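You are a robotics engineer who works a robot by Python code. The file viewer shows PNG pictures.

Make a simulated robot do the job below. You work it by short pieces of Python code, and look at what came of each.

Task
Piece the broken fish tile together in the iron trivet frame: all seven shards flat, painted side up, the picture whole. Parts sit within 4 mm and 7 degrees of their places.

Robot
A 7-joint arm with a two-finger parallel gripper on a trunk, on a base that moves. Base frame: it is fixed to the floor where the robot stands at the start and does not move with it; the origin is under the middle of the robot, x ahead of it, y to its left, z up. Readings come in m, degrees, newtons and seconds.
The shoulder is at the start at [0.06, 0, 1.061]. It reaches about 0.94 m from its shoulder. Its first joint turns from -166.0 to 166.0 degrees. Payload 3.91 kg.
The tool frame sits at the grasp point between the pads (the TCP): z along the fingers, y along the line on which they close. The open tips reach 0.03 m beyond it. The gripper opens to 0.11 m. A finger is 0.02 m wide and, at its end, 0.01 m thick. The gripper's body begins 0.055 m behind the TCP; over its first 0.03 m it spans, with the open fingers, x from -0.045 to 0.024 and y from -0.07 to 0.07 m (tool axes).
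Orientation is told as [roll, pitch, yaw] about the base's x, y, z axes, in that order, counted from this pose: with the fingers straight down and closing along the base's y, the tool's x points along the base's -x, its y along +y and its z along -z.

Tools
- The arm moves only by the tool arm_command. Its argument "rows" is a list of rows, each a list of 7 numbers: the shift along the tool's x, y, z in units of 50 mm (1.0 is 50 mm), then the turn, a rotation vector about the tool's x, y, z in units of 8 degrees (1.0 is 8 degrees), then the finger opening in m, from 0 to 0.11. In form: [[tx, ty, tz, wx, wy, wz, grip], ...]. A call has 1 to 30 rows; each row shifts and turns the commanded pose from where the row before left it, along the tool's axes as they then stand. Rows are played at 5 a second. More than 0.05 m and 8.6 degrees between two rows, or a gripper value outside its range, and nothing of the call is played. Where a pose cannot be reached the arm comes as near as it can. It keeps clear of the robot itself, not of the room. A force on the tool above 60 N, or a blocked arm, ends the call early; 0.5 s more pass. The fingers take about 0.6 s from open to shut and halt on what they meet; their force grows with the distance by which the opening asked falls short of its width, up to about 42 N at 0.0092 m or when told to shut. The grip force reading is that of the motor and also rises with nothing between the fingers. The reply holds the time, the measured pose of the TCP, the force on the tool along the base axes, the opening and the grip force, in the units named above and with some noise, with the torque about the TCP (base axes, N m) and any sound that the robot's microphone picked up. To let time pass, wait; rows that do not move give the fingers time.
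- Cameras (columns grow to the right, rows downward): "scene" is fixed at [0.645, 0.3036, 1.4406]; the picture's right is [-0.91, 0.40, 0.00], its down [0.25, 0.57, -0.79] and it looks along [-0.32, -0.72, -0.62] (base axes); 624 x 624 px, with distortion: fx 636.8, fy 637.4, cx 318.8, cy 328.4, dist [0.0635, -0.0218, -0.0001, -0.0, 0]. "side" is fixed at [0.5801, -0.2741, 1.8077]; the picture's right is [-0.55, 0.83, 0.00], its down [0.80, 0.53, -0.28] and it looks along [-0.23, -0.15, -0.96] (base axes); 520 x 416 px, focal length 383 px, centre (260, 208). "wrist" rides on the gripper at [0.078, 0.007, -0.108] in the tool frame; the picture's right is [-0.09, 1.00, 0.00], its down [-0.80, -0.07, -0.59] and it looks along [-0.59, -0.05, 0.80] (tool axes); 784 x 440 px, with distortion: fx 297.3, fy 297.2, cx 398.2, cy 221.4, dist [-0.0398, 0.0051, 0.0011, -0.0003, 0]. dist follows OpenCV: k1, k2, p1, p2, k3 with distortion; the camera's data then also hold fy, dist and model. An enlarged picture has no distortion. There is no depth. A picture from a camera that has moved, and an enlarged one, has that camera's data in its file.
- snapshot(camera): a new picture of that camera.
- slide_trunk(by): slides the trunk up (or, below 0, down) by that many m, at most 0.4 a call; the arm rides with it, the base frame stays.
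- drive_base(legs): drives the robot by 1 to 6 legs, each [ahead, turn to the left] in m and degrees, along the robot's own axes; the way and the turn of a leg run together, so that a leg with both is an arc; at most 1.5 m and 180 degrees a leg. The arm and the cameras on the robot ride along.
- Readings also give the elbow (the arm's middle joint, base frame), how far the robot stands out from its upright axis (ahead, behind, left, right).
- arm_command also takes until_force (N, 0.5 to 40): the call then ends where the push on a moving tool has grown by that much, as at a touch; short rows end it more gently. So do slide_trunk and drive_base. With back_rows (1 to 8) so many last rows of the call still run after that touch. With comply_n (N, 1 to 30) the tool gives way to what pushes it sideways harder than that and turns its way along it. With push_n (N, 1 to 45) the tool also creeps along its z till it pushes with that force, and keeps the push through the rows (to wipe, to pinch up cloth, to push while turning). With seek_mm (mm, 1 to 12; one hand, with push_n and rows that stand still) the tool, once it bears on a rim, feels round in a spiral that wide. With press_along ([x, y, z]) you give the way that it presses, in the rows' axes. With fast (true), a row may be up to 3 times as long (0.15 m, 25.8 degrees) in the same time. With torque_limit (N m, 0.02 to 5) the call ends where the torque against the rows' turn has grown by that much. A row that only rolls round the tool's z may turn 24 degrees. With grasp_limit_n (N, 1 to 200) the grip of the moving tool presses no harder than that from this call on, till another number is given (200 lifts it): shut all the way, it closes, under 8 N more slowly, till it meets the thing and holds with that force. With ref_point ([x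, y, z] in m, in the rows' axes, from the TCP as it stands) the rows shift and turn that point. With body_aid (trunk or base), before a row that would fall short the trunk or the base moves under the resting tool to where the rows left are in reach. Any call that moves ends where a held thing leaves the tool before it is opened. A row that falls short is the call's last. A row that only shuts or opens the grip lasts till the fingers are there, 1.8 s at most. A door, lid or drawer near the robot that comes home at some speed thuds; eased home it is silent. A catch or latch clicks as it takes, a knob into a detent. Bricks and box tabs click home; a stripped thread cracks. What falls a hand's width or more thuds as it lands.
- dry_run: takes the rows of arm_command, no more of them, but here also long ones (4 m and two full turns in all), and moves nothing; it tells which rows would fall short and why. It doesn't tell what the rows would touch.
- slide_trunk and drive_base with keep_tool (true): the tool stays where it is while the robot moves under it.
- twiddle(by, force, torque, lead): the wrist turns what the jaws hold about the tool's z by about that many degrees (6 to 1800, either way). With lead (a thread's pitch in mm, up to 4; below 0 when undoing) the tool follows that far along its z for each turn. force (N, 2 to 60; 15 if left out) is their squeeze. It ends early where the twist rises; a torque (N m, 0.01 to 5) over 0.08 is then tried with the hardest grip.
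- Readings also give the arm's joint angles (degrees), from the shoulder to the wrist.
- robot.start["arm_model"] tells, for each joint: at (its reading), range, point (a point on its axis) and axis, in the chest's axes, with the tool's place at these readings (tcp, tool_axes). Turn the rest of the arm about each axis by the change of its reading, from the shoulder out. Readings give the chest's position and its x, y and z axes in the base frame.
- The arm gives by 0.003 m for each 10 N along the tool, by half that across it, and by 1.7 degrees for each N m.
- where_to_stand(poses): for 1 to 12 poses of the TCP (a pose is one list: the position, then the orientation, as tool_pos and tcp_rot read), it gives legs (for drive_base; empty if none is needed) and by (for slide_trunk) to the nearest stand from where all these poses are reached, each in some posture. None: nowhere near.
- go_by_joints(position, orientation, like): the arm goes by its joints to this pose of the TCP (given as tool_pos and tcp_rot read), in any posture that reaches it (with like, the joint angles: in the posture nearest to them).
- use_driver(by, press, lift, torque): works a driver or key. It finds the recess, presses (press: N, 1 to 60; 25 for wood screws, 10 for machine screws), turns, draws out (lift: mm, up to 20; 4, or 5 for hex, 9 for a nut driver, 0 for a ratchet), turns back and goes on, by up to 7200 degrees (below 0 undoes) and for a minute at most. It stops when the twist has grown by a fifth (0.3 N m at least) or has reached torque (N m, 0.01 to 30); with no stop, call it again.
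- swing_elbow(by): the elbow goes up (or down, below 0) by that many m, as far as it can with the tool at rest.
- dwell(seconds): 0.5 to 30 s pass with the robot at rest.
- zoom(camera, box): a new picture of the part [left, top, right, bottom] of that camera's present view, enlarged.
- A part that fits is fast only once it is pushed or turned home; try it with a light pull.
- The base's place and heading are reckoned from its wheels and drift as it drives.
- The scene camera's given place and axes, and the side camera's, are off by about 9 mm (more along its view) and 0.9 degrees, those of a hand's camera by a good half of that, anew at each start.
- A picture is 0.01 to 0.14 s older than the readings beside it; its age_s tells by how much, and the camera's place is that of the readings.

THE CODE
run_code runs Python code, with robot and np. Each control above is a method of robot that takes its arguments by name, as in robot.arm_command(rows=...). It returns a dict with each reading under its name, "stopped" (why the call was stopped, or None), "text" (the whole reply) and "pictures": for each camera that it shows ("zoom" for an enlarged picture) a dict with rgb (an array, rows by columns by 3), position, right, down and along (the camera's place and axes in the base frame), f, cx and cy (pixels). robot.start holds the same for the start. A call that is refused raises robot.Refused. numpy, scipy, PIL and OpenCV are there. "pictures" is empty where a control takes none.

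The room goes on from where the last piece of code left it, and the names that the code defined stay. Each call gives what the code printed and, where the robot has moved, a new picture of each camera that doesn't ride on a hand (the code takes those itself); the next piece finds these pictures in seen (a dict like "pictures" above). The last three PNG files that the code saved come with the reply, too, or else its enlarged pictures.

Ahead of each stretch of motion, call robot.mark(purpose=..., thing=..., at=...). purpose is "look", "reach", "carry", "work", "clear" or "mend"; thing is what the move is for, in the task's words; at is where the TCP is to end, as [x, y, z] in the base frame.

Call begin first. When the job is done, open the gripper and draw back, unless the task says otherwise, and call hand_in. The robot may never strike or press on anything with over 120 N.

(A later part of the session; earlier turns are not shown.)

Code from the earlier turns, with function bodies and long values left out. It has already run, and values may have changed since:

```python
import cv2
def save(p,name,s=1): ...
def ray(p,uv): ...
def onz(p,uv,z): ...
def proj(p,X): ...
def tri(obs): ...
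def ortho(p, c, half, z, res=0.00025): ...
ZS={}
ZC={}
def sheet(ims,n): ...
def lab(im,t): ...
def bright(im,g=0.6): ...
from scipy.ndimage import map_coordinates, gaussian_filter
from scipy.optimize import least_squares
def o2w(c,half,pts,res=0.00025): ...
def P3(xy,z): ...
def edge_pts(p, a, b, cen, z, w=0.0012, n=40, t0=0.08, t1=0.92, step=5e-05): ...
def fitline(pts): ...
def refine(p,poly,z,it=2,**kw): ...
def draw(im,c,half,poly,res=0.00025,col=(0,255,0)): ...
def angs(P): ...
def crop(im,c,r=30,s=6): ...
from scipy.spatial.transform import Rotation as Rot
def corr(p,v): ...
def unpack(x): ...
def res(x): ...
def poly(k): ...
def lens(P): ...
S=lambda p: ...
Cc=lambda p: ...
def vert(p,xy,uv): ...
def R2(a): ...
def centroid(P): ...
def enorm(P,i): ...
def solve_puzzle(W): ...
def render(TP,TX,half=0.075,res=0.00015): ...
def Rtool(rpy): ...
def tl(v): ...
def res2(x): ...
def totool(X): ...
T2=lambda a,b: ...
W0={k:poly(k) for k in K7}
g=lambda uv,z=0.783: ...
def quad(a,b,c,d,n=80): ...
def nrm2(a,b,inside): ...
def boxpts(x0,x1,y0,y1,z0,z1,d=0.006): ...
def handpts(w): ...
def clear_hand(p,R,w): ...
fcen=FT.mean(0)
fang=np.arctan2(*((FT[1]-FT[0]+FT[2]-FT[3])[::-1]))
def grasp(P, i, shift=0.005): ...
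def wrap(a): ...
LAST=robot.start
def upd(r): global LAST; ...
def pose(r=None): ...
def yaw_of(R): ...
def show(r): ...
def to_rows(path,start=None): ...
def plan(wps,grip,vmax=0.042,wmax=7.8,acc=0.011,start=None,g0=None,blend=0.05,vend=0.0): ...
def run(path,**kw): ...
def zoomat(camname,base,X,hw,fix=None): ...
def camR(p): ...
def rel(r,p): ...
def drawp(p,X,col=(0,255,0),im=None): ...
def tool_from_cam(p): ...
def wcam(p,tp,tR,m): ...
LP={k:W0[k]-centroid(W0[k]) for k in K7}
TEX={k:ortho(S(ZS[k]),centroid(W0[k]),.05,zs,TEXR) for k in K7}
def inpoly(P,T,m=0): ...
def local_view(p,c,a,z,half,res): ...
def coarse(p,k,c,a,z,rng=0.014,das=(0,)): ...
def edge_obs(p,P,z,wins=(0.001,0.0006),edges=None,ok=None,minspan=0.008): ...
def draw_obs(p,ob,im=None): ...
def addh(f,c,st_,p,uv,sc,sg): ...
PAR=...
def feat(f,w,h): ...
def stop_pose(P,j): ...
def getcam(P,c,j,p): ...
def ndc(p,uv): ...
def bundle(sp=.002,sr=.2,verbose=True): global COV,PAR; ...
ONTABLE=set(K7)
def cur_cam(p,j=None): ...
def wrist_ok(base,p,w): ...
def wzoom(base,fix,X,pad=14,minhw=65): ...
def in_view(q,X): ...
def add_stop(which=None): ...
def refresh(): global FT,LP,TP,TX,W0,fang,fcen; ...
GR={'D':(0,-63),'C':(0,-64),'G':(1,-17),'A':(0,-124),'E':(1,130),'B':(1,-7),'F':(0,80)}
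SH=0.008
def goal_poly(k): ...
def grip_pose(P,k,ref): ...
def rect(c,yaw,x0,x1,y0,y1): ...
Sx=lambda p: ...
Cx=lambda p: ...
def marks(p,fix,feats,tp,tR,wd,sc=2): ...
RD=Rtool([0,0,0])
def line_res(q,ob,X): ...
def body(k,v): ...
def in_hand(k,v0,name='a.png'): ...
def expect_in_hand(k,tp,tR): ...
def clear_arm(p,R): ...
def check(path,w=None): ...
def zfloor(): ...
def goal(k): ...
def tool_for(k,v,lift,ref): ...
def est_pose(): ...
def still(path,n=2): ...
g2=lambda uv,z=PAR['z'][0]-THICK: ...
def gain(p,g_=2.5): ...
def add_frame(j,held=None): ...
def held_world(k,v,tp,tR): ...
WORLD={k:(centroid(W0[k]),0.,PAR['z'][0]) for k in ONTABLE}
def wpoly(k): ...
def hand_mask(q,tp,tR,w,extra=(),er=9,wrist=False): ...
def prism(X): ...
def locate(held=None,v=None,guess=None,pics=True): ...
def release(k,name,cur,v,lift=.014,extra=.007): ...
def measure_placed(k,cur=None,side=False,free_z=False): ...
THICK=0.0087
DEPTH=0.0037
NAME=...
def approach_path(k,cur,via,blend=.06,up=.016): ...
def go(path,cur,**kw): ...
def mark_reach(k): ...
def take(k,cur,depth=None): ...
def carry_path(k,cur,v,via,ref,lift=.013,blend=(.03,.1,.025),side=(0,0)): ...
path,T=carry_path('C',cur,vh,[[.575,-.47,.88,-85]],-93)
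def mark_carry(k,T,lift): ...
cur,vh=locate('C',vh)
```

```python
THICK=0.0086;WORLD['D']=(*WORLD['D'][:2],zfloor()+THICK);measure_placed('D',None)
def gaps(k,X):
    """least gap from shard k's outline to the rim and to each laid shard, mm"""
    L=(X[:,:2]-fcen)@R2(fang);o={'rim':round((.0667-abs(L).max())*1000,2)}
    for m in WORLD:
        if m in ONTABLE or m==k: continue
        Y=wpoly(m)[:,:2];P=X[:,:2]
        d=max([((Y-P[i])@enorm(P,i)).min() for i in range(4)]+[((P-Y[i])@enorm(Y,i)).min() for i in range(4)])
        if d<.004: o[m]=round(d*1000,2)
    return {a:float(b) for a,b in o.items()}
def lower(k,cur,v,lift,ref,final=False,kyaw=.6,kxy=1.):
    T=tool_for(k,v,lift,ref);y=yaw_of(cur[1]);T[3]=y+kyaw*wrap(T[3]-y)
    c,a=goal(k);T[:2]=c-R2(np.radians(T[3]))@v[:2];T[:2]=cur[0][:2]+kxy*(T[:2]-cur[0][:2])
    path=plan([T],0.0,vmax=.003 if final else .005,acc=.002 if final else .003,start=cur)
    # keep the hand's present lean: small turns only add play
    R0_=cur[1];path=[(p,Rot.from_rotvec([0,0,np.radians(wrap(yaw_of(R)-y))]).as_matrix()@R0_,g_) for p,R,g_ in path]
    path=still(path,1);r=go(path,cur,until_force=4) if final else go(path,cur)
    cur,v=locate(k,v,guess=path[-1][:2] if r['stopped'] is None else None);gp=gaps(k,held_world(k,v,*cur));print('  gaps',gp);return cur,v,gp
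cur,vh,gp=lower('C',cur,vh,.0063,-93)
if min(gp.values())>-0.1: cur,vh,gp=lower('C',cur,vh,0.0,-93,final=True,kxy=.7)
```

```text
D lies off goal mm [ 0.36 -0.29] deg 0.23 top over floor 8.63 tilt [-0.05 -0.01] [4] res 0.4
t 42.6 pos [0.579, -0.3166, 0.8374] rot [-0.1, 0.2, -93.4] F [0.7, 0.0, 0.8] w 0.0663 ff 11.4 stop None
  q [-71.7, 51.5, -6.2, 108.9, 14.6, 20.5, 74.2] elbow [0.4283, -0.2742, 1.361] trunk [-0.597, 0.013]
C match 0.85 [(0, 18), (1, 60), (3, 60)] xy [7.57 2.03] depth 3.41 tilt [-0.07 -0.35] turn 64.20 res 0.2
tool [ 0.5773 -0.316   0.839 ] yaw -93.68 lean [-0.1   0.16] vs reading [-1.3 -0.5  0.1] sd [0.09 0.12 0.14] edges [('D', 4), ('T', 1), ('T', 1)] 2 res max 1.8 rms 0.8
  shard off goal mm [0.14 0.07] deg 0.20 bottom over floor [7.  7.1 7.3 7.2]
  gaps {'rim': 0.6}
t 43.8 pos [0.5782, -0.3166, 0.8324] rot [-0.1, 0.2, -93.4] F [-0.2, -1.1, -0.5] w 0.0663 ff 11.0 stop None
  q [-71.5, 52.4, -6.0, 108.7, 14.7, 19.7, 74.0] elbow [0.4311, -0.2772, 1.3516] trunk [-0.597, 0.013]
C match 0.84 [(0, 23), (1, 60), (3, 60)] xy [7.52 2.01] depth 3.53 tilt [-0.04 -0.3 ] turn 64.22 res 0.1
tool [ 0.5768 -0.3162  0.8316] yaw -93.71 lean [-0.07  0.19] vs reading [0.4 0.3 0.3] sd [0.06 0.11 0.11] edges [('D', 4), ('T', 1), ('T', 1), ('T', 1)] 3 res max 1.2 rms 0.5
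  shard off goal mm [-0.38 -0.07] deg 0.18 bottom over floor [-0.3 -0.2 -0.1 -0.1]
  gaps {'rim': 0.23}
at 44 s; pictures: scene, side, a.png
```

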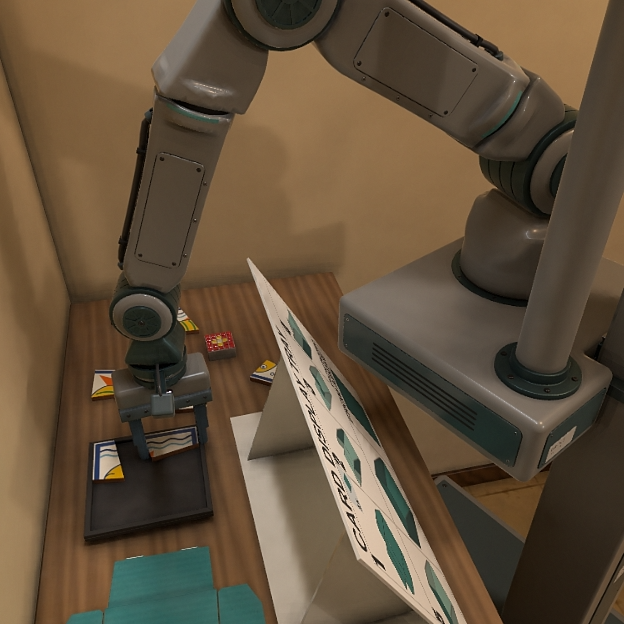

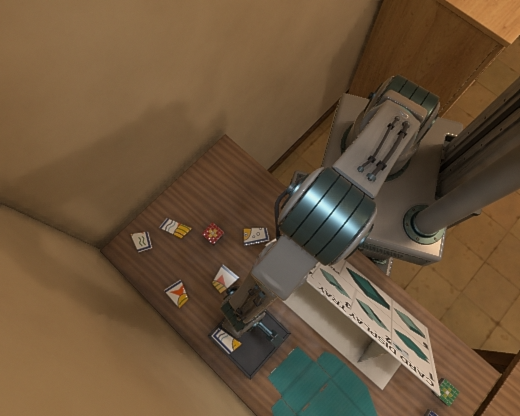

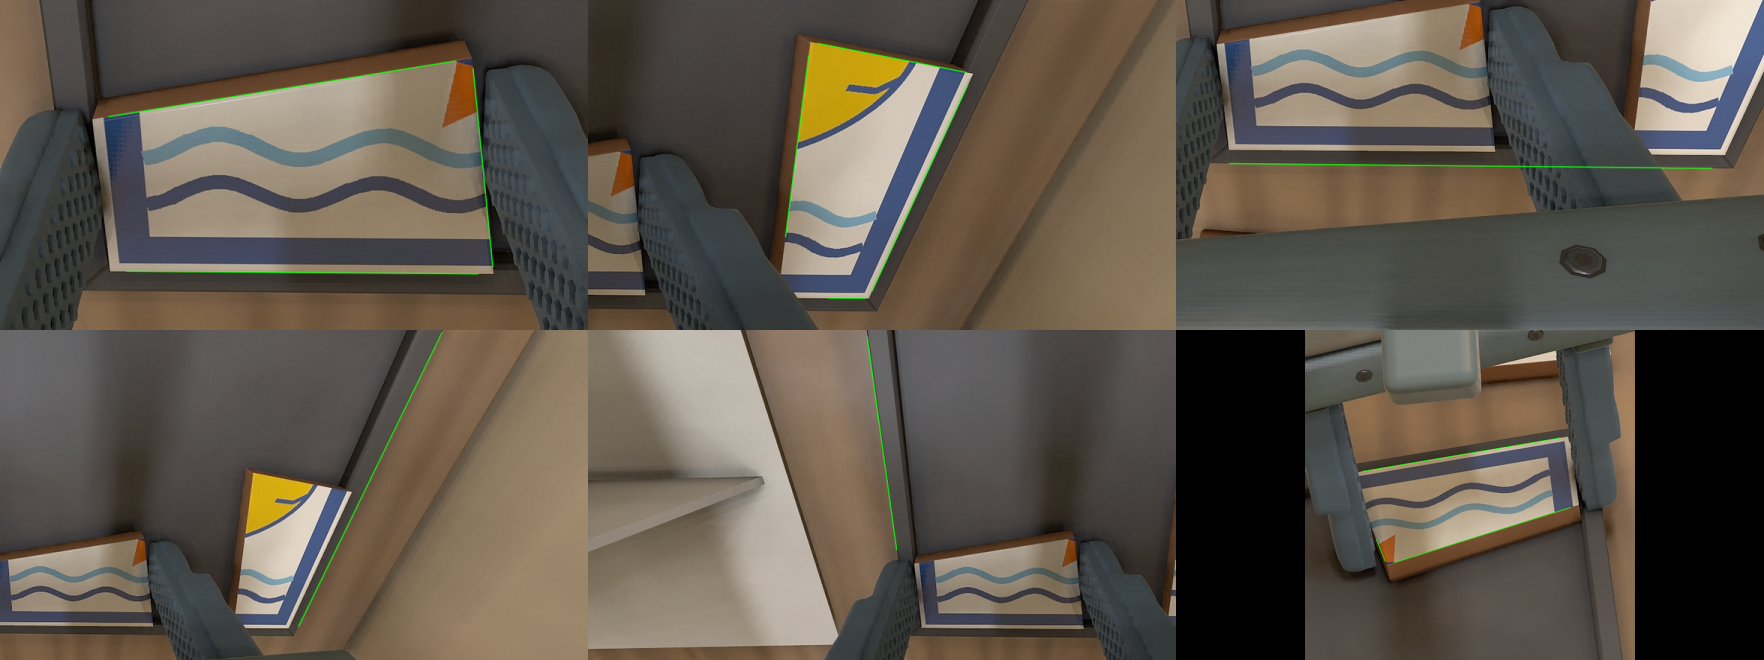

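```python
def let_go(k,cur,v,**kw):
    g_=release(k,NAME[k],cur,v,**kw);keep=WORLD.pop(k);cur,_=locate(guess=g_,pics=False);WORLD[k]=keep
    _,ims=measure_placed(k,cur,free_z=True);measure_placed(k,cur);print('  gaps',gaps(k,wpoly(k)))
    save(np.hstack([cv2.resize(bright(i,.7),(int(i.shape[1]*500/i.shape[0]),500)) for i in ims]),'b.png');return cur
cur=let_go('C',cur,vh)
path=approach_path('G',cur,[[.582,-.33,.866,-90]],blend=[.02,.025])
print(robot.dry_run(rows=to_rows(path,cur))['text'])
```

```text
t 45.3 pos [0.5784, -0.3166, 0.8449] rot [-0.1, 0.3, -93.8] F [-0.1, -0.2, 0.3] w 0.0732 ff 0.0 stop None
  q [-71.9, 50.6, -6.5, 109.3, 14.6, 21.0, 74.4] elbow [0.4282, -0.2756, 1.363] trunk [-0.597, 0.013]
tool [ 0.5768 -0.3161  0.8454] yaw -93.94 lean [-0.04  0.17] vs reading [-0.6 -0.1 -0.3] sd [0.1  0.14 0.14] edges [('D', 3), ('T', 1), ('T', 1), ('T', 1)] 0 res max 1.0 rms 0.3
C lies off goal mm [-0.44  0.06] deg 0.08 top over floor 8.56 tilt [-0.22 -0.03] [4, 4] res 1.8
C lies off goal mm [-0.42  0.1 ] deg 0.06 top over floor 8.68 tilt [-0.06 -0.01] [4, 4] res 0.9
  gaps {'rim': 0.19}
15 rows; least clearance stand/wall/block/forearm mm [ 63.  22. 102.  64.] at rows [ 0 13  7  0]
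every row is in reach
at 45 s; pictures: scene, side, b.png
```

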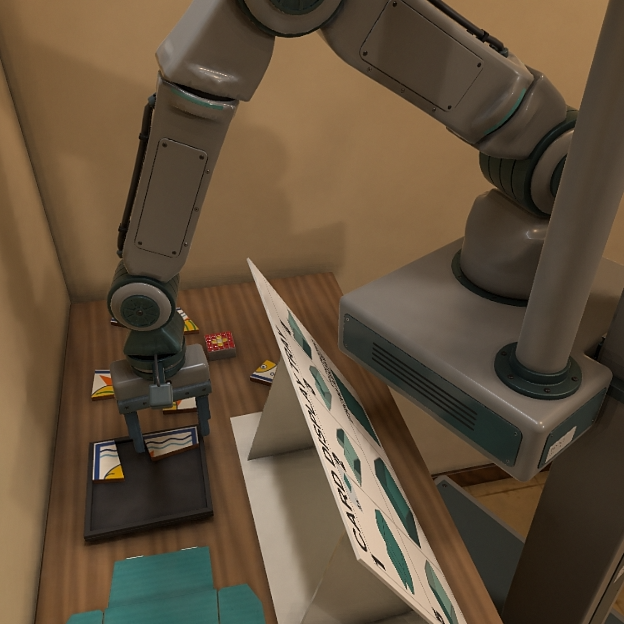

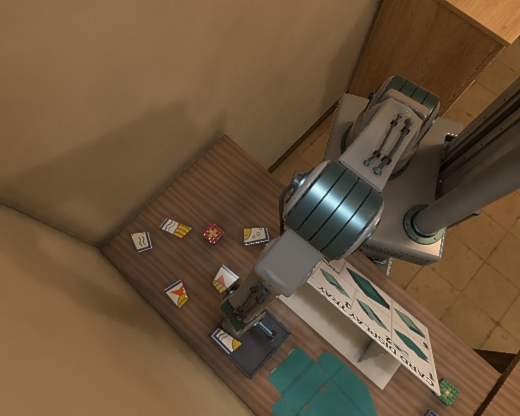

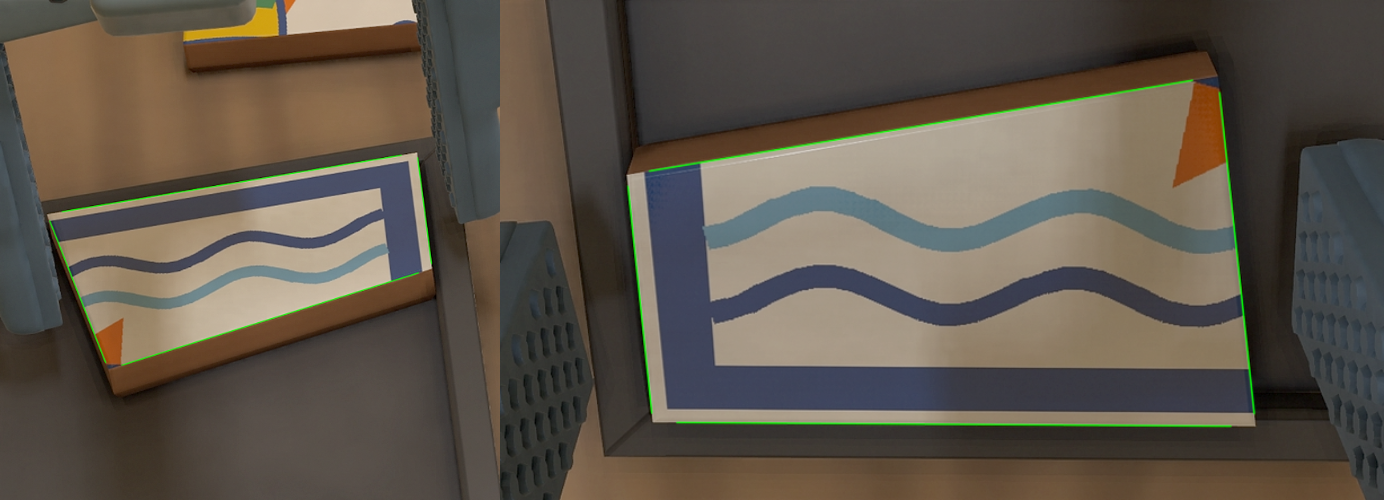

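```python
mark_reach('G');r=go(path,cur)
cur,_=locate()
cur,vh=take('G',cur)
path,T=carry_path('G',cur,vh,[],-93,lift=.014,blend=(.03,.025))
```

```text
t 48.5 pos [0.6317, -0.4905, 0.8362] rot [-0.1, 0.1, -16.9] F [-0.8, 0.4, 0.3] w 0.0732 ff 0.1 stop None
  q [-42.8, 60.0, 10.5, 87.0, -16.3, 34.5, 5.1] elbow [0.4118, -0.4349, 1.3087] trunk [-0.597, 0.013]
tool [ 0.6298 -0.4893  0.8368] yaw -17.07 lean [-0.12 -0.02] vs reading [-1.   1.8  0.9] sd [0.05 0.04 0.04] edges [('A', 4), ('G', 4), ('B', 2), ('D', 3), ('T', 1)] 0 res max 1.4 rms 0.4
1 rows; least clearance stand/wall/block/forearm mm [145.  22. 113. 111.] at rows [0 0 0 0]
t 49.8 pos [0.6301, -0.4923, 0.8148] rot [-0.2, 0.1, -16.9] F [0.4, -0.4, -0.5] w 0.0675 ff 0.0 stop None
  q [-42.9, 62.7, 10.0, 85.7, -16.6, 33.2, 5.1] elbow [0.4148, -0.4378, 1.2939] trunk [-0.597, 0.013]
tool [ 0.6291 -0.4916  0.8147] yaw -17.11 lean [-0.19 -0.  ] vs reading [-0.9  1.5 -0.4] sd [0.05 0.04 0.04] edges [('A', 4), ('G', 4), ('D', 3), ('T', 1)] 0 res max 1.2 rms 0.4
  depth before closing 4.62 side error [ 0.3 -0.9]
t 51.1 pos [0.6298, -0.4914, 0.8141] rot [-0.2, 0.1, -16.9] F [-0.1, -0.6, 0.3] w 0.0565 ff 11.1 stop None
  q [-43.0, 62.6, 10.0, 85.7, -16.6, 33.2, 5.1] elbow [0.4168, -0.432, 1.2924] trunk [-0.597, 0.013]
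  width expected 0.0574
G match 0.88 [(0, 50), (1, 23), (2, 58)] xy [ 8.09 -1.96] depth 3.99 tilt [-0.05 -0.02] turn 16.98 res 0.1
17 rows; least clearance stand/wall/block/forearm mm [ 57.  21. 117.  57.] at rows [14  0  5 14]
[  0.5797  -0.2751   0.8453 -93.4397] every row is in reach
at 51 s; pictures: scene, side, a.png, b.png
```

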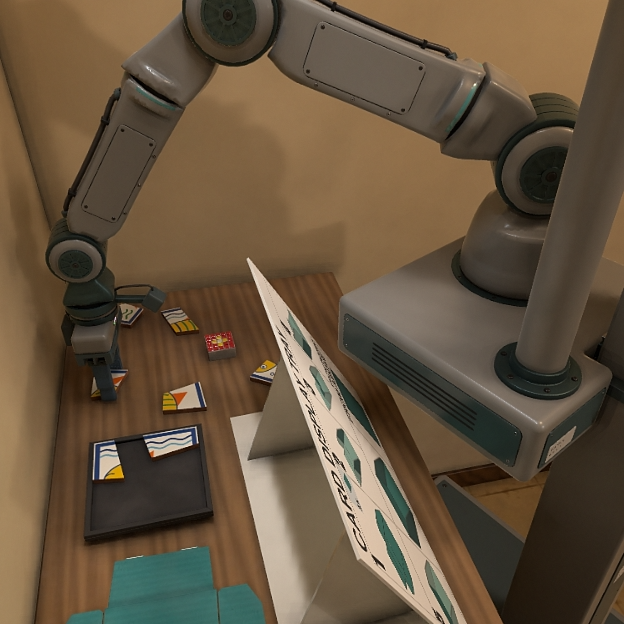

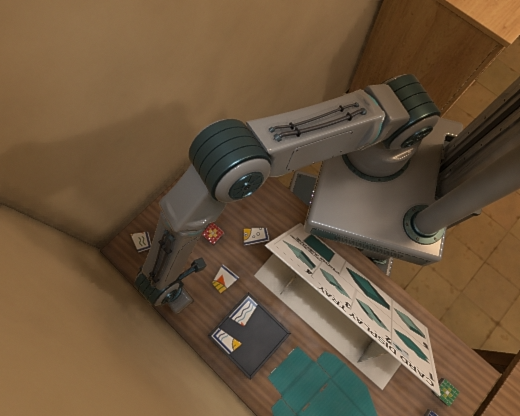

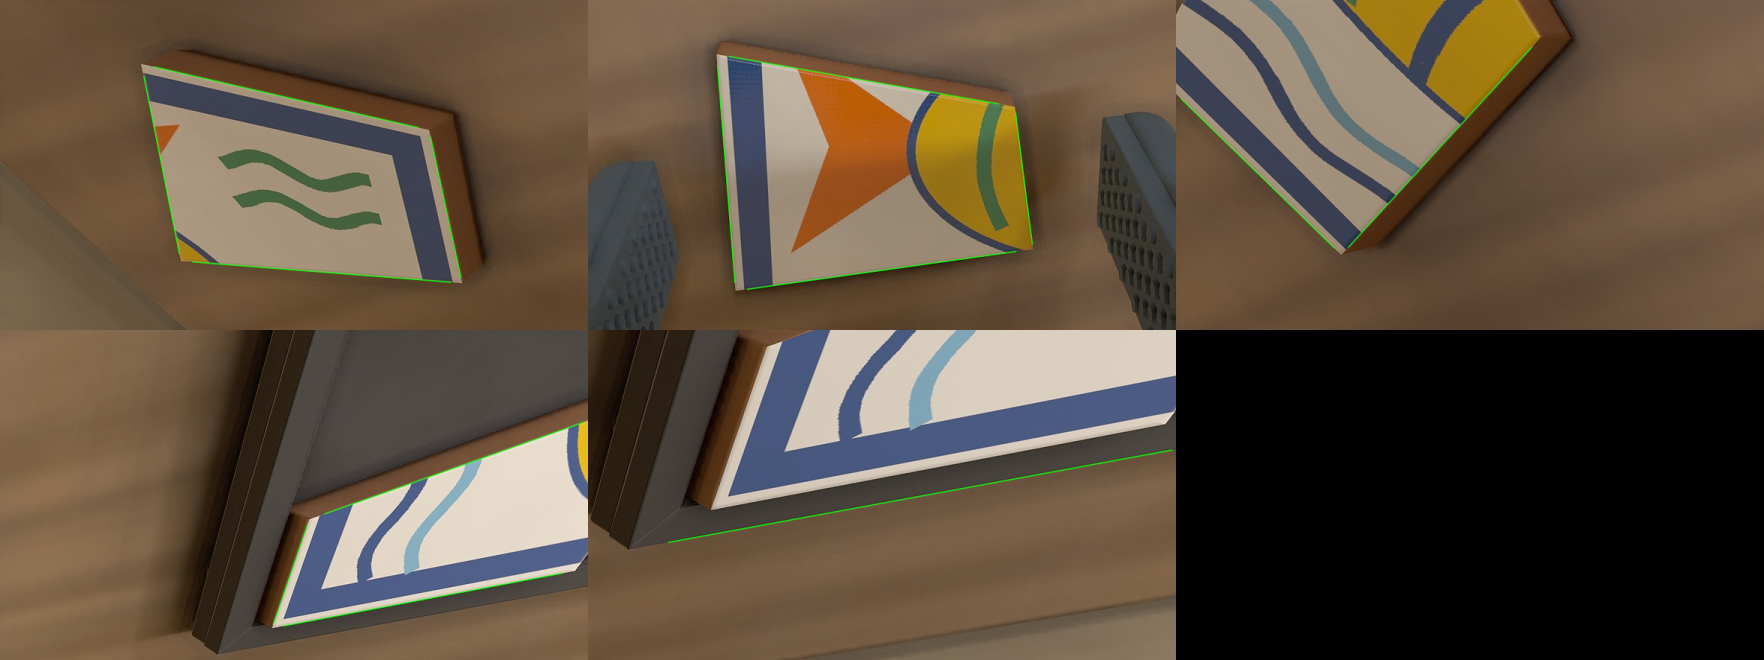

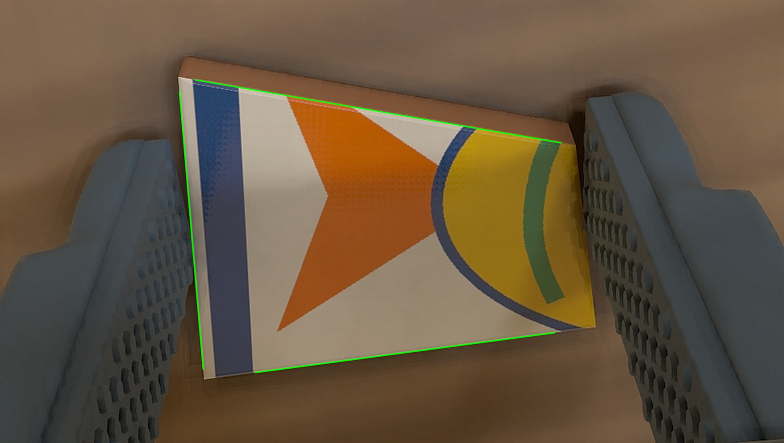

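```python
mark_carry('G',T,.014);go(path,cur)
cur,vh=locate('G',vh);gp=gaps('G',held_world('G',vh,*cur));print(gp)
```

```text
t 54.6 pos [0.5803, -0.2765, 0.8448] rot [0.2, 0.0, -93.2] F [0.1, 0.0, -0.6] w 0.0565 ff 10.9 stop None
  q [-77.2, 50.6, -7.0, 109.6, 15.4, 20.5, 78.0] elbow [0.4244, -0.2466, 1.3622] trunk [-0.597, 0.013]
G match 0.83 [(0, 25), (1, 24), (2, 57)] xy [ 7.26 -1.63] depth 5.45 tilt [-0.08  1.37] turn 16.79 res 0.5
tool [ 0.5791 -0.2763  0.8442] yaw -93.31 lean [ 0.53 -0.21] vs reading [-1.3  0.1 -0.4] sd [0.15 0.12 0.18] edges [('D', 3), ('C', 2), ('T', 1), ('T', 1)] 2 res max 3.8 rms 1.4
  shard off goal mm [ 0.05 -0.44] deg -0.06 bottom over floor [14.3 13.7 14.8 14.9]
{'rim': 0.73, 'C': 0.82}
at 55 s; pictures: scene, side, a.png
```

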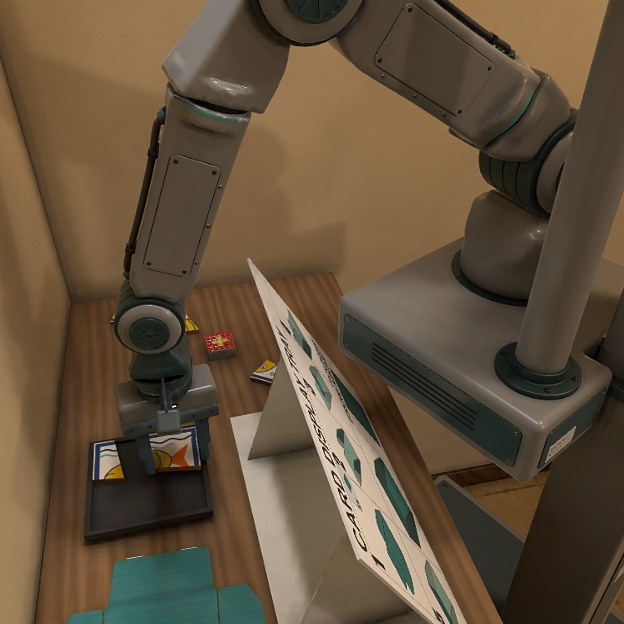

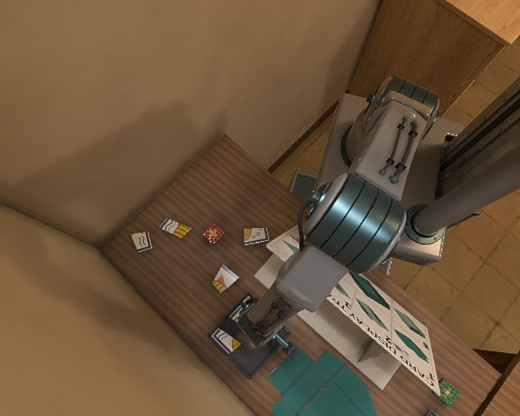

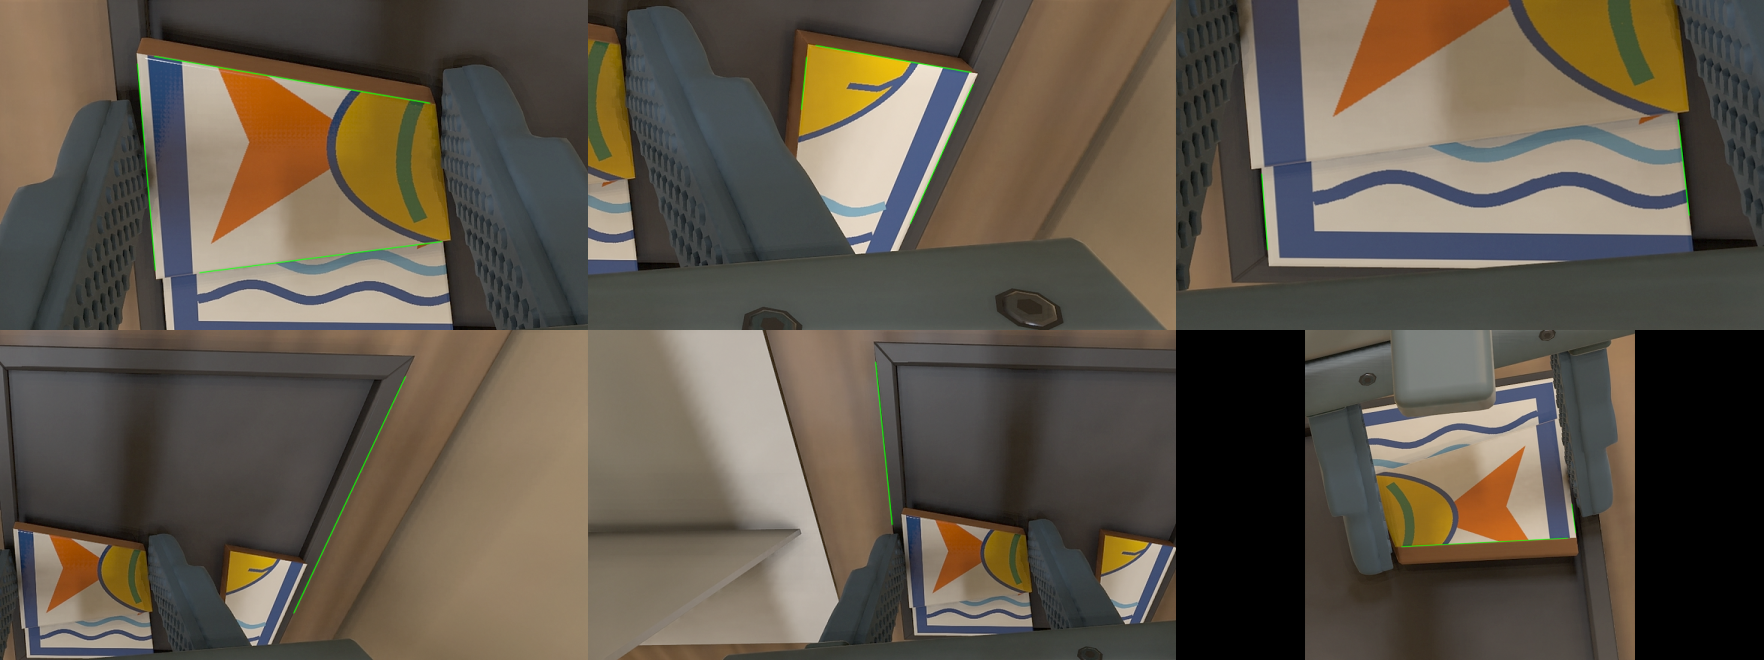

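```python
in_hand_edges=in_hand
REF={}
def featimg(p,sg):
    im=np.log(p['rgb'].astype(np.float32)+6);return np.stack([gaussian_filter(im[...,0]-im[...,2],sg),gaussian_filter(im[...,1]-im[...,0],sg)*1.5,gaussian_filter(im[...,1],sg)-gaussian_filter(im[...,1],sg*2.5)],-1)
def samp(F,uv): return np.stack([map_coordinates(F[...,c],[uv[:,1],uv[:,0]],order=1,mode='nearest') for c in range(F.shape[2])],1)
def loc3(T,v): return P3(T,0)@(Rot.from_rotvec([v[3],v[4],0])*Rot.from_rotvec([0,0,v[5]])).as_matrix().T+v[:3]
def pattern_fit(k,qref,vref,q,v0,ok=None,sgs=(3.,1.3),prior=None):
    gx=np.arange(-.05,.05,.0004);T=np.stack(np.meshgrid(gx,gx),-1).reshape(-1,2);T=T[inpoly(LP[k],T,.0022)];v=v0.copy()
    if ok is not None: T=T[ok(proj(q,loc3(T,v0)))]
    pp=lambda c,vv:np.linalg.norm(np.diff(proj(c,loc3(np.array([[0,0],[.001,0],[0,0],[0,.001]]),vv)),axis=0),axis=1)[[0,2]].mean()
    for sg in sgs:
        Fr=featimg(qref,sg*pp(qref,vref)/7);Fn=featimg(q,sg*pp(q,v)/7)
        a=samp(Fr,proj(qref,loc3(T,vref)));gr=sum(abs(samp(Fr,proj(qref,loc3(T+d,vref)))-a).sum(1) for d in ([.0003,0],[0,.0003]));sel=gr>.06;Ts=T[sel];a=a[sel];a=a-a.mean(0)
        def f(v):
            b=samp(Fn,proj(q,loc3(Ts,v)));b=b-b.mean(0);b=b*((a*b).sum(0)/(b*b).sum(0));return np.r_[(a-b).ravel(),[] if prior is None else (v-v0)/prior]
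        so=least_squares(f,v,x_scale=[.001,.001,.001,.03,.03,.03],loss='soft_l1',f_scale=.06,diff_step=None);v=so.x
    return v,np.sqrt(np.mean(so.fun**2))/a.std()
def in_hand(k,v0,name='a.png'):
    fix=lambda p:wcam(p,np.zeros(3),RD,PAR['mount'])
    if k not in REF:
        v,(p,ob)=in_hand_edges(k,v0,name);REF[k]=(fix(p),v);return v,(p,ob)
    base=robot.snapshot(camera='wrist')['pictures']['wrist'];qr,vr=REF[k];p=wzoom(base,fix,body(k,vr),pad=18)
    v,e=pattern_fit(k,qr,vr,fix(p),v0)
    print(k,'in hand, change mm',((v-vr)[:3]*1000).round(2),'deg',np.degrees((v-vr)[3:]).round(2),'misfit %.2f'%e)
    X=proj(fix(p),body(k,v));return v,(p,[(i,X[[i,(i+1)%4]],0) for i in range(4)])
# reference for this shard: the picture taken at the grasp
vG=np.array([.00809,-.00196,.00399-.03,*np.radians([-.05,-.02,16.98])])
import os;print(os.listdir('.'))
fixh=lambda p:wcam(p,np.zeros(3),RD,PAR['mount'])
base=robot.snapshot(camera='wrist')['pictures']['wrist'];pn=wzoom(base,fixh,body('G',vG),pad=18)
vref=np.r_[centroid(W0['G']),PAR['z'][0],0,0,0]
for qr in (Sx(ZS['G']),Cx(ZC['G'])):
    v,e=pattern_fit('G',qr,vref,fixh(pn),vG,sgs=(4,2.5));print(((v-vG)[:3]*1000).round(2),np.degrees((v-vG)[3:]).round(2),e)
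save(drawp(fixh(pn),body('G',vG),im=bright(pn['rgb'],.7)),'c.png',1.5)
```

```text
['now.json', '.link', '.new', 'a.png', '.mark', 'c.png', 'w.png', '.shown', 'z1.png', 'printed.txt', 'pics', 'z2.png', 'b.png']
[ 0.    0.03 -0.18] [ 0.5  -0.32  0.14] 0.28379479082402637
[ 0.12 -0.01 -0.34] [ 0.27 -0.11  0.08] 0.29695140722866614
at 55 s; pictures: c.png
```

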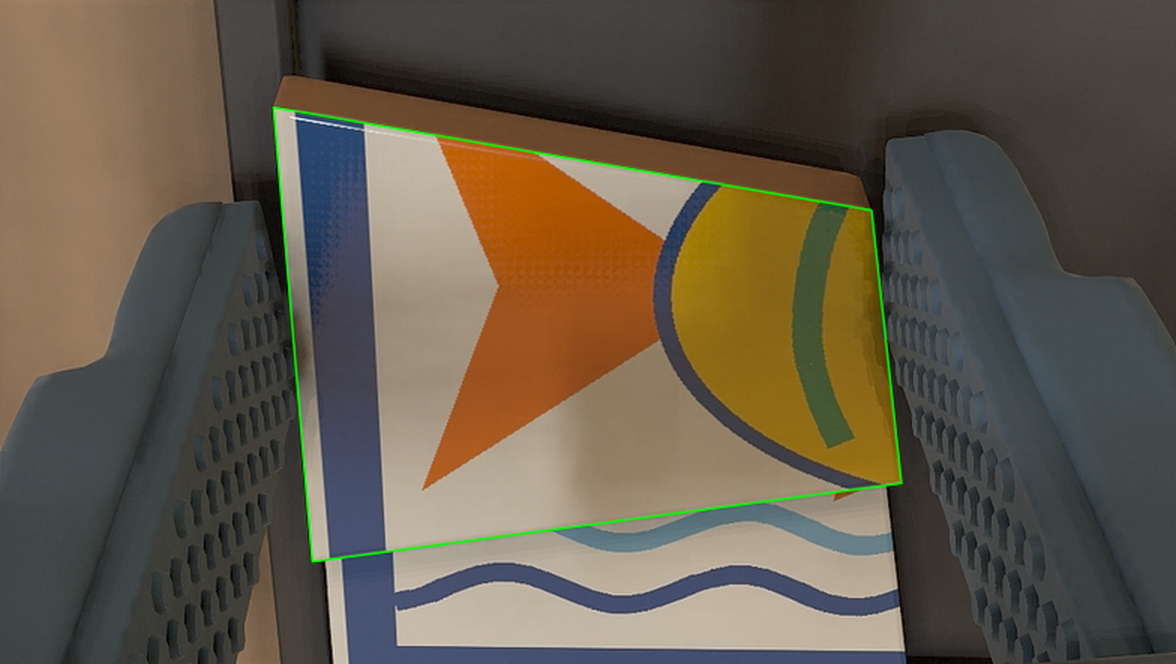

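```python
REF['G']=(fixh(pn),vG);vh=vG
cur,vh=locate('G',vh);gp=gaps('G',held_world('G',vh,*cur));print(gp)
def set_down(k,cur,v,ref,mid=.0102,final=0.0,tol=-0.1):
    cur,v,gp=lower(k,cur,v,mid,ref)
    if min(gp.values())>tol: cur,v,gp=lower(k,cur,v,final,ref,final=True,kxy=.7)
    else: print('NOT lowered')
    return cur,v
cur,vh=set_down('G',cur,vh,-93)
```

```text
G in hand, change mm [ 0. -0. -0.] deg [ 0.01 -0.    0.  ] misfit 0.02
tool [ 0.5794 -0.2765  0.8446] yaw -93.30 lean [ 0.24 -0.13] vs reading [-1.  -0.1  0.1] sd [0.09 0.08 0.1 ] edges [('D', 3), ('C', 2), ('T', 1), ('T', 1)] 2 res max 1.9 rms 0.6
  shard off goal mm [-0.21 -1.43] deg 0.14 bottom over floor [13.5 13.3 13.2 13.4]
{'rim': 0.6, 'C': -0.13}
t 55.4 pos [0.5812, -0.2741, 0.8402] rot [0.1, 0.1, -93.4] F [-0.8, -0.1, -0.3] w 0.0565 ff 11.0 stop None
  q [-77.4, 51.1, -7.0, 109.4, 15.7, 20.2, 78.3] elbow [0.4256, -0.2437, 1.3618] trunk [-0.597, 0.013]
G in hand, change mm [-0.    0.    0.01] deg [-0.    0.02 -0.  ] misfit 0.03
tool [ 0.5796 -0.2747  0.8414] yaw -93.70 lean [ 0.21 -0.09] vs reading [-0.9  0.6 -0.7] sd [0.08 0.08 0.1 ] edges [('D', 3), ('C', 2), ('T', 1), ('T', 1)] 2 res max 2.4 rms 0.7
  shard off goal mm [-0.05  0.38] deg -0.27 bottom over floor [10.3 10.1 10.  10.2]
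  gaps {'rim': 0.39, 'C': 1.52}
t 57.3 pos [0.5809, -0.2757, 0.8308] rot [0.2, -0.1, -93.1] F [0.8, -0.3, -0.1] w 0.0566 ff 12.1 stop None
  q [-77.0, 52.3, -6.6, 109.0, 15.7, 19.2, 77.8] elbow [0.4337, -0.2454, 1.3536] trunk [-0.597, 0.013]
G in hand, change mm [-0.  0.  0.] deg [ 0. -0.  0.] misfit 0.02
tool [ 0.579  -0.2759  0.8315] yaw -93.25 lean [ 0.21 -0.14] vs reading [-0.2  2.   0. ] sd [0.07 0.08 0.1 ] edges [('D', 3), ('C', 2), ('T', 1), ('T', 1)] 2 res max 1.9 rms 0.7
  shard off goal mm [-0.61 -0.86] deg 0.18 bottom over floor [0.4 0.2 0.1 0.3]
  gaps {'rim': 0.08, 'C': 0.42}
at 57 s; pictures: scene, side, a.png
```

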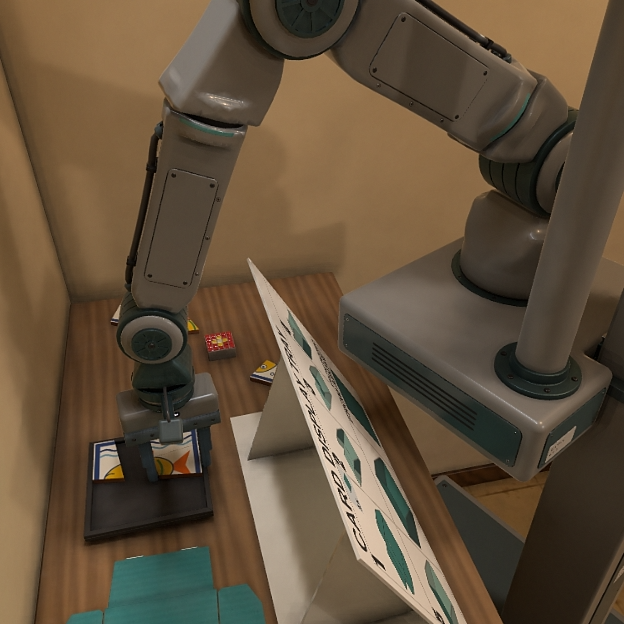

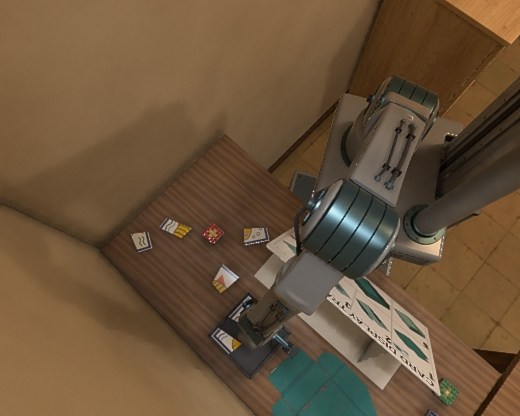

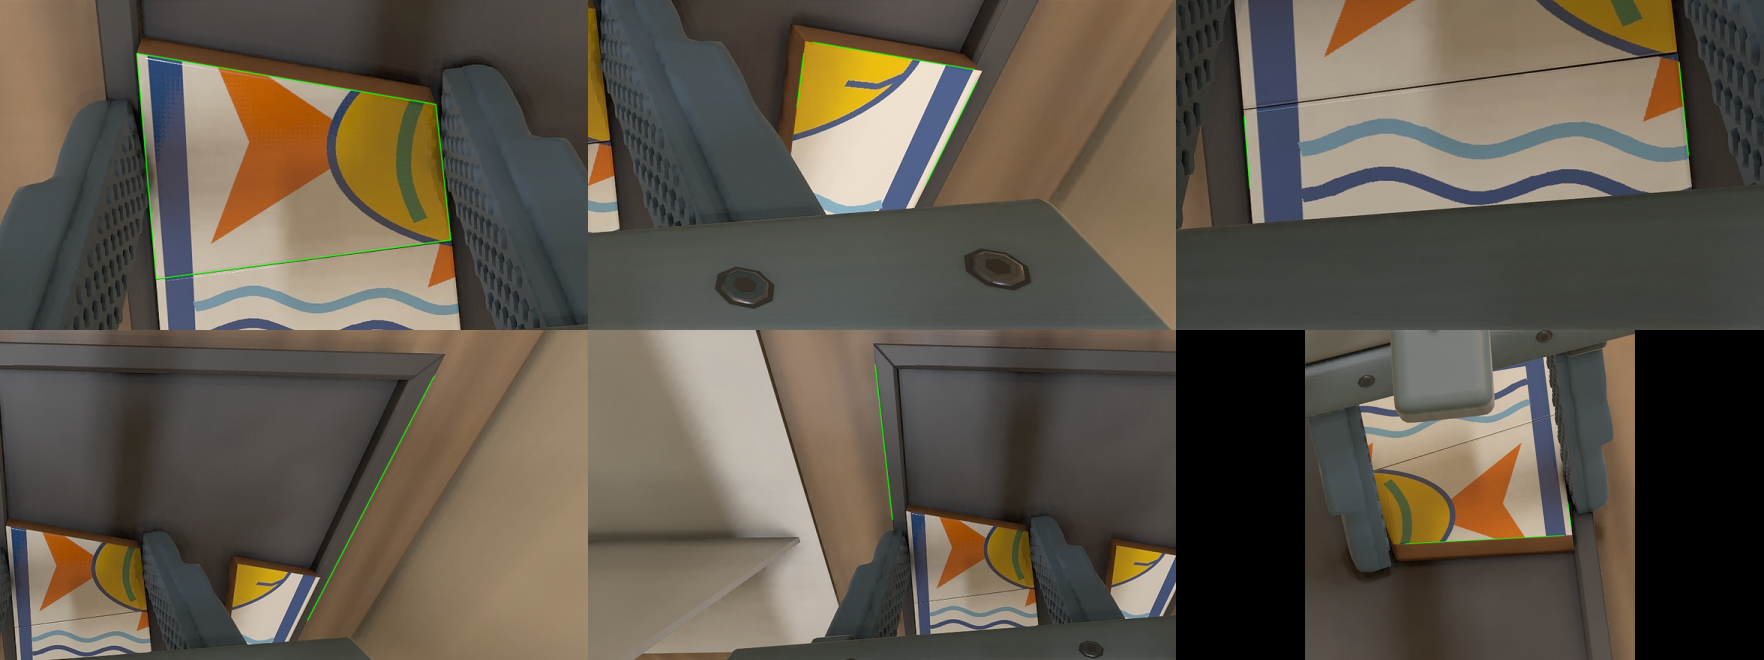

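```python
cur=let_go('G',cur,vh)
SHK={'B':.0095}
def grip_pose(P,k,ref):
    c,y,w_,wd=grasp(P,GR[k][0],SHK.get(k,SH));yaw=np.degrees(np.arctan2(y[1],y[0]))-90;yaw+=180*np.round((ref-yaw)/180);return c,yaw,w_
def finger_gaps(k,c,yaw,w_):
    o={}
    for sg in(-1,1):
        P=rect(c,yaw,-.01,.01,sg*w_/2,sg*(w_/2+.0135))
        for m in WORLD:
            if m in ONTABLE or m==k: continue
            Y=wpoly(m)[:,:2];d=max([((Y-P[i])@enorm(P,i)).min() for i in range(4)]+[((P-Y[i])@enorm(Y,i)).min() for i in range(4)])
            if d<.008: o[m]=round(float(d)*1000,1)
    return o
gc,ga=goal('B');P=LP['B']@R2(ga).T+gc;c,yaw,w_=grip_pose(P,'B',-15);print(finger_gaps('B',c,yaw,w_),gaps('B',P3(P,0)),((P-c)@Rtool([0,0,yaw])[:2,:2]*1000).round(1))
path=approach_path('B',cur,[[.583,-.29,.868,-90],[.575,-.47,.872,-40]],blend=[.02,.08,.025])
print(robot.dry_run(rows=to_rows(path,cur))['text'])
```

```text
t 58.8 pos [0.5791, -0.2738, 0.8444] rot [0.2, -0.1, -93.1] F [0.5, -0.7, -0.5] w 0.0635 ff 0.1 stop None
  q [-77.5, 50.5, -7.1, 109.7, 15.5, 20.4, 78.0] elbow [0.4261, -0.2418, 1.3642] trunk [-0.597, 0.013]
tool [ 0.5784 -0.2769  0.8465] yaw -93.23 lean [ 0.29 -0.11] vs reading [-0.3 -2.8  1. ] sd [0.11 0.11 0.17] edges [('D', 2), ('C', 2), ('T', 1)] 0 res max 1.7 rms 0.7
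G lies off goal mm [-0.56 -0.71] deg 0.27 top over floor 8.62 tilt [ 0.27 -0.19] [3, 3] res 1.5
G lies off goal mm [-0.56 -0.75] deg 0.26 top over floor 8.66 tilt [ 0.01 -0.02] [3, 3] res 1.3
  gaps {'rim': 0.08, 'C': 0.49}
{'C': 7.0, 'D': 1.2} {'rim': 0.6, 'D': 1.86, 'C': 2.03, 'G': 2.12} [[  0.4  33.9]
 [-17.5 -32.5]
 [ 14.9 -35.1]
 [ 38.5  37.1]]
17 rows; least clearance stand/wall/block/forearm mm [57. 44. 44. 59.] at rows [ 7 15 15  0]
every row is in reach
at 59 s; pictures: scene, side, b.png
```

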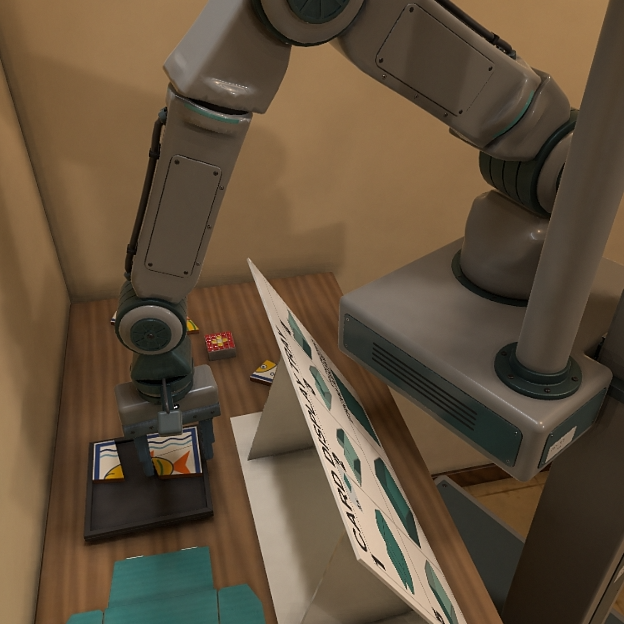

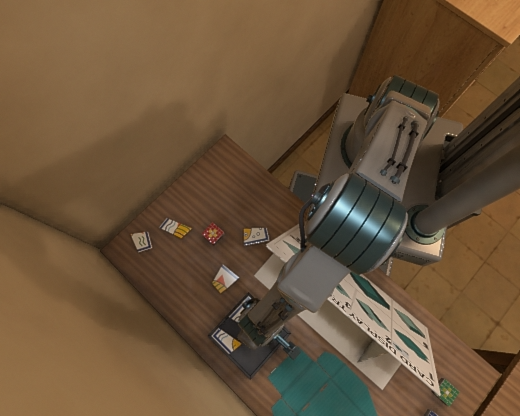

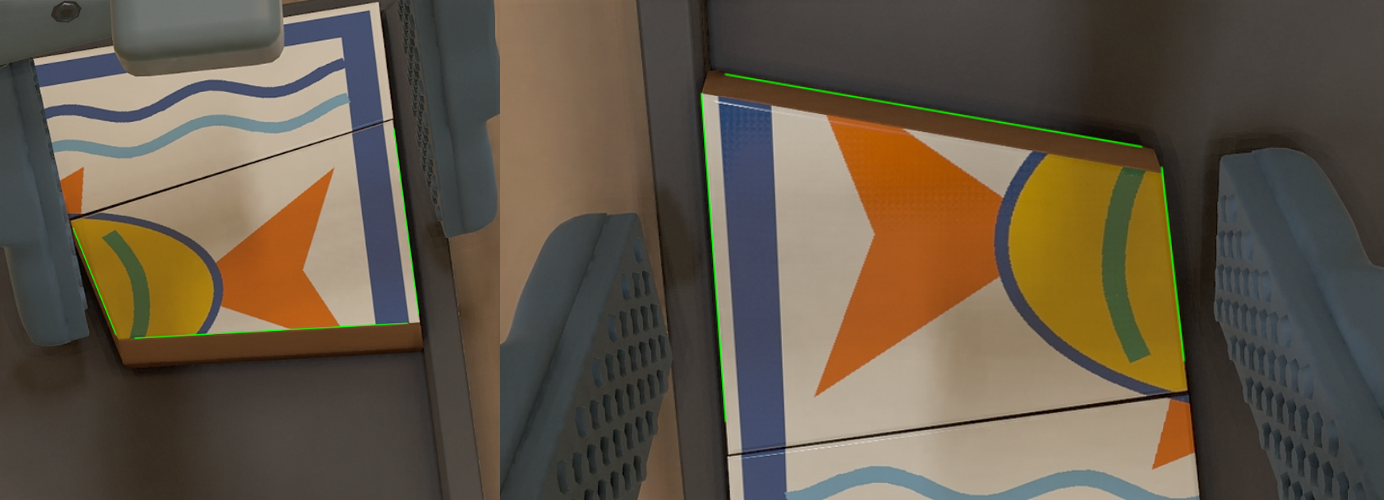

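```python
import inspect
def coarse_m(p,k,c,a,z,ok,rng=.006):
    res=.0005;tex=cv2.resize(TEX[k],(200,200),interpolation=cv2.INTER_AREA).astype(np.float32)
    r,cc=np.mgrid[0:200,0:200];T=np.c_[.05-(r.ravel()+.5)*res,.05-(cc.ravel()+.5)*res];m=inpoly(LP[k],T,.0003)
    uv=proj(p,P3(T@R2(a).T+c,z));H,Wd=p['rgb'].shape[:2];vis=ok(uv)&(uv[:,0]>12)&(uv[:,0]<Wd-12)&(uv[:,1]>12)&(uv[:,1]<H-12)
    fr=(m&vis).sum()/m.sum()
    if fr<.3: return 0,c,fr
    m=(m&vis).reshape(200,200).astype(np.float32);nr=int(rng/res);im,_=local_view(p,c,a,z,.05+nr*res,res)
    sc=np.nan_to_num(cv2.matchTemplate(im.astype(np.float32),tex,cv2.TM_CCOEFF_NORMED,mask=m),nan=-1,posinf=-1);i,j=np.unravel_index(sc.argmax(),sc.shape)
    return sc[i,j],c+R2(a)@np.array([(nr-i)*res,(nr-j)*res]),fr
locate_fine=locate
def locate(held=None,v=None,guess=None,pics=True):
    e0=est_pose();tp,tR=e0[0]+[-.0007,.0005,0],e0[1];base=robot.snapshot(camera='wrist')['pictures']['wrist'];w=LAST['gripper_width'];sh=[]
    fix=lambda p:wcam(p,tp,tR,PAR['mount']);ex=[prism(held_world(held,v,tp,tR))] if held else []
    for k in WORLD:
        X=wpoly(k)
        if in_view(fix(base),np.vstack([X,(X+np.roll(X,1,0))/2])).sum()<3: continue
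        q=fix(wzoom(base,fix,X));c,a,z=WORLD[k];sc,c2,fr=coarse_m(q,k,c,a,z,hand_mask(q,tp,tR,w,ex,er=31,wrist=True))
        if sc>.7: sh.append(np.r_[c-c2,sc*fr/np.linalg.norm(X.mean(0)-q['position'])**3])
    if sh:
        sh=np.array(sh);tp=tp+np.r_[sh[sh[:,2].argmax(),:2],0];return locate_fine(held,v,(tp,tR),pics)
    print('no rough match');return locate_fine(held,v,None,pics)
cur,_=locate();measure_placed('G',cur);print(gaps('G',wpoly('G')))
path=approach_path('B',cur,[[.583,-.29,.868,-90],[.575,-.47,.872,-40]],blend=[.02,.08,.025])
```

```text
tool [ 0.5785 -0.2749  0.8445] yaw -93.23 lean [ 0.25 -0.13] vs reading [-0.3 -0.8 -1. ] sd [0.06 0.07 0.1 ] edges [('D', 2), ('C', 3), ('G', 4), ('T', 1), ('T', 1)] 0 res max 1.2 rms 0.6
G lies off goal mm [-0.6  -0.78] deg 0.23 top over floor 8.57 tilt [ 0.06 -0.02] [3, 4] res 1.0
{'rim': 0.07, 'C': 0.47}
17 rows; least clearance stand/wall/block/forearm mm [57. 44. 44. 58.] at rows [ 0 15 15  0]
at 59 s; pictures: a.png
```

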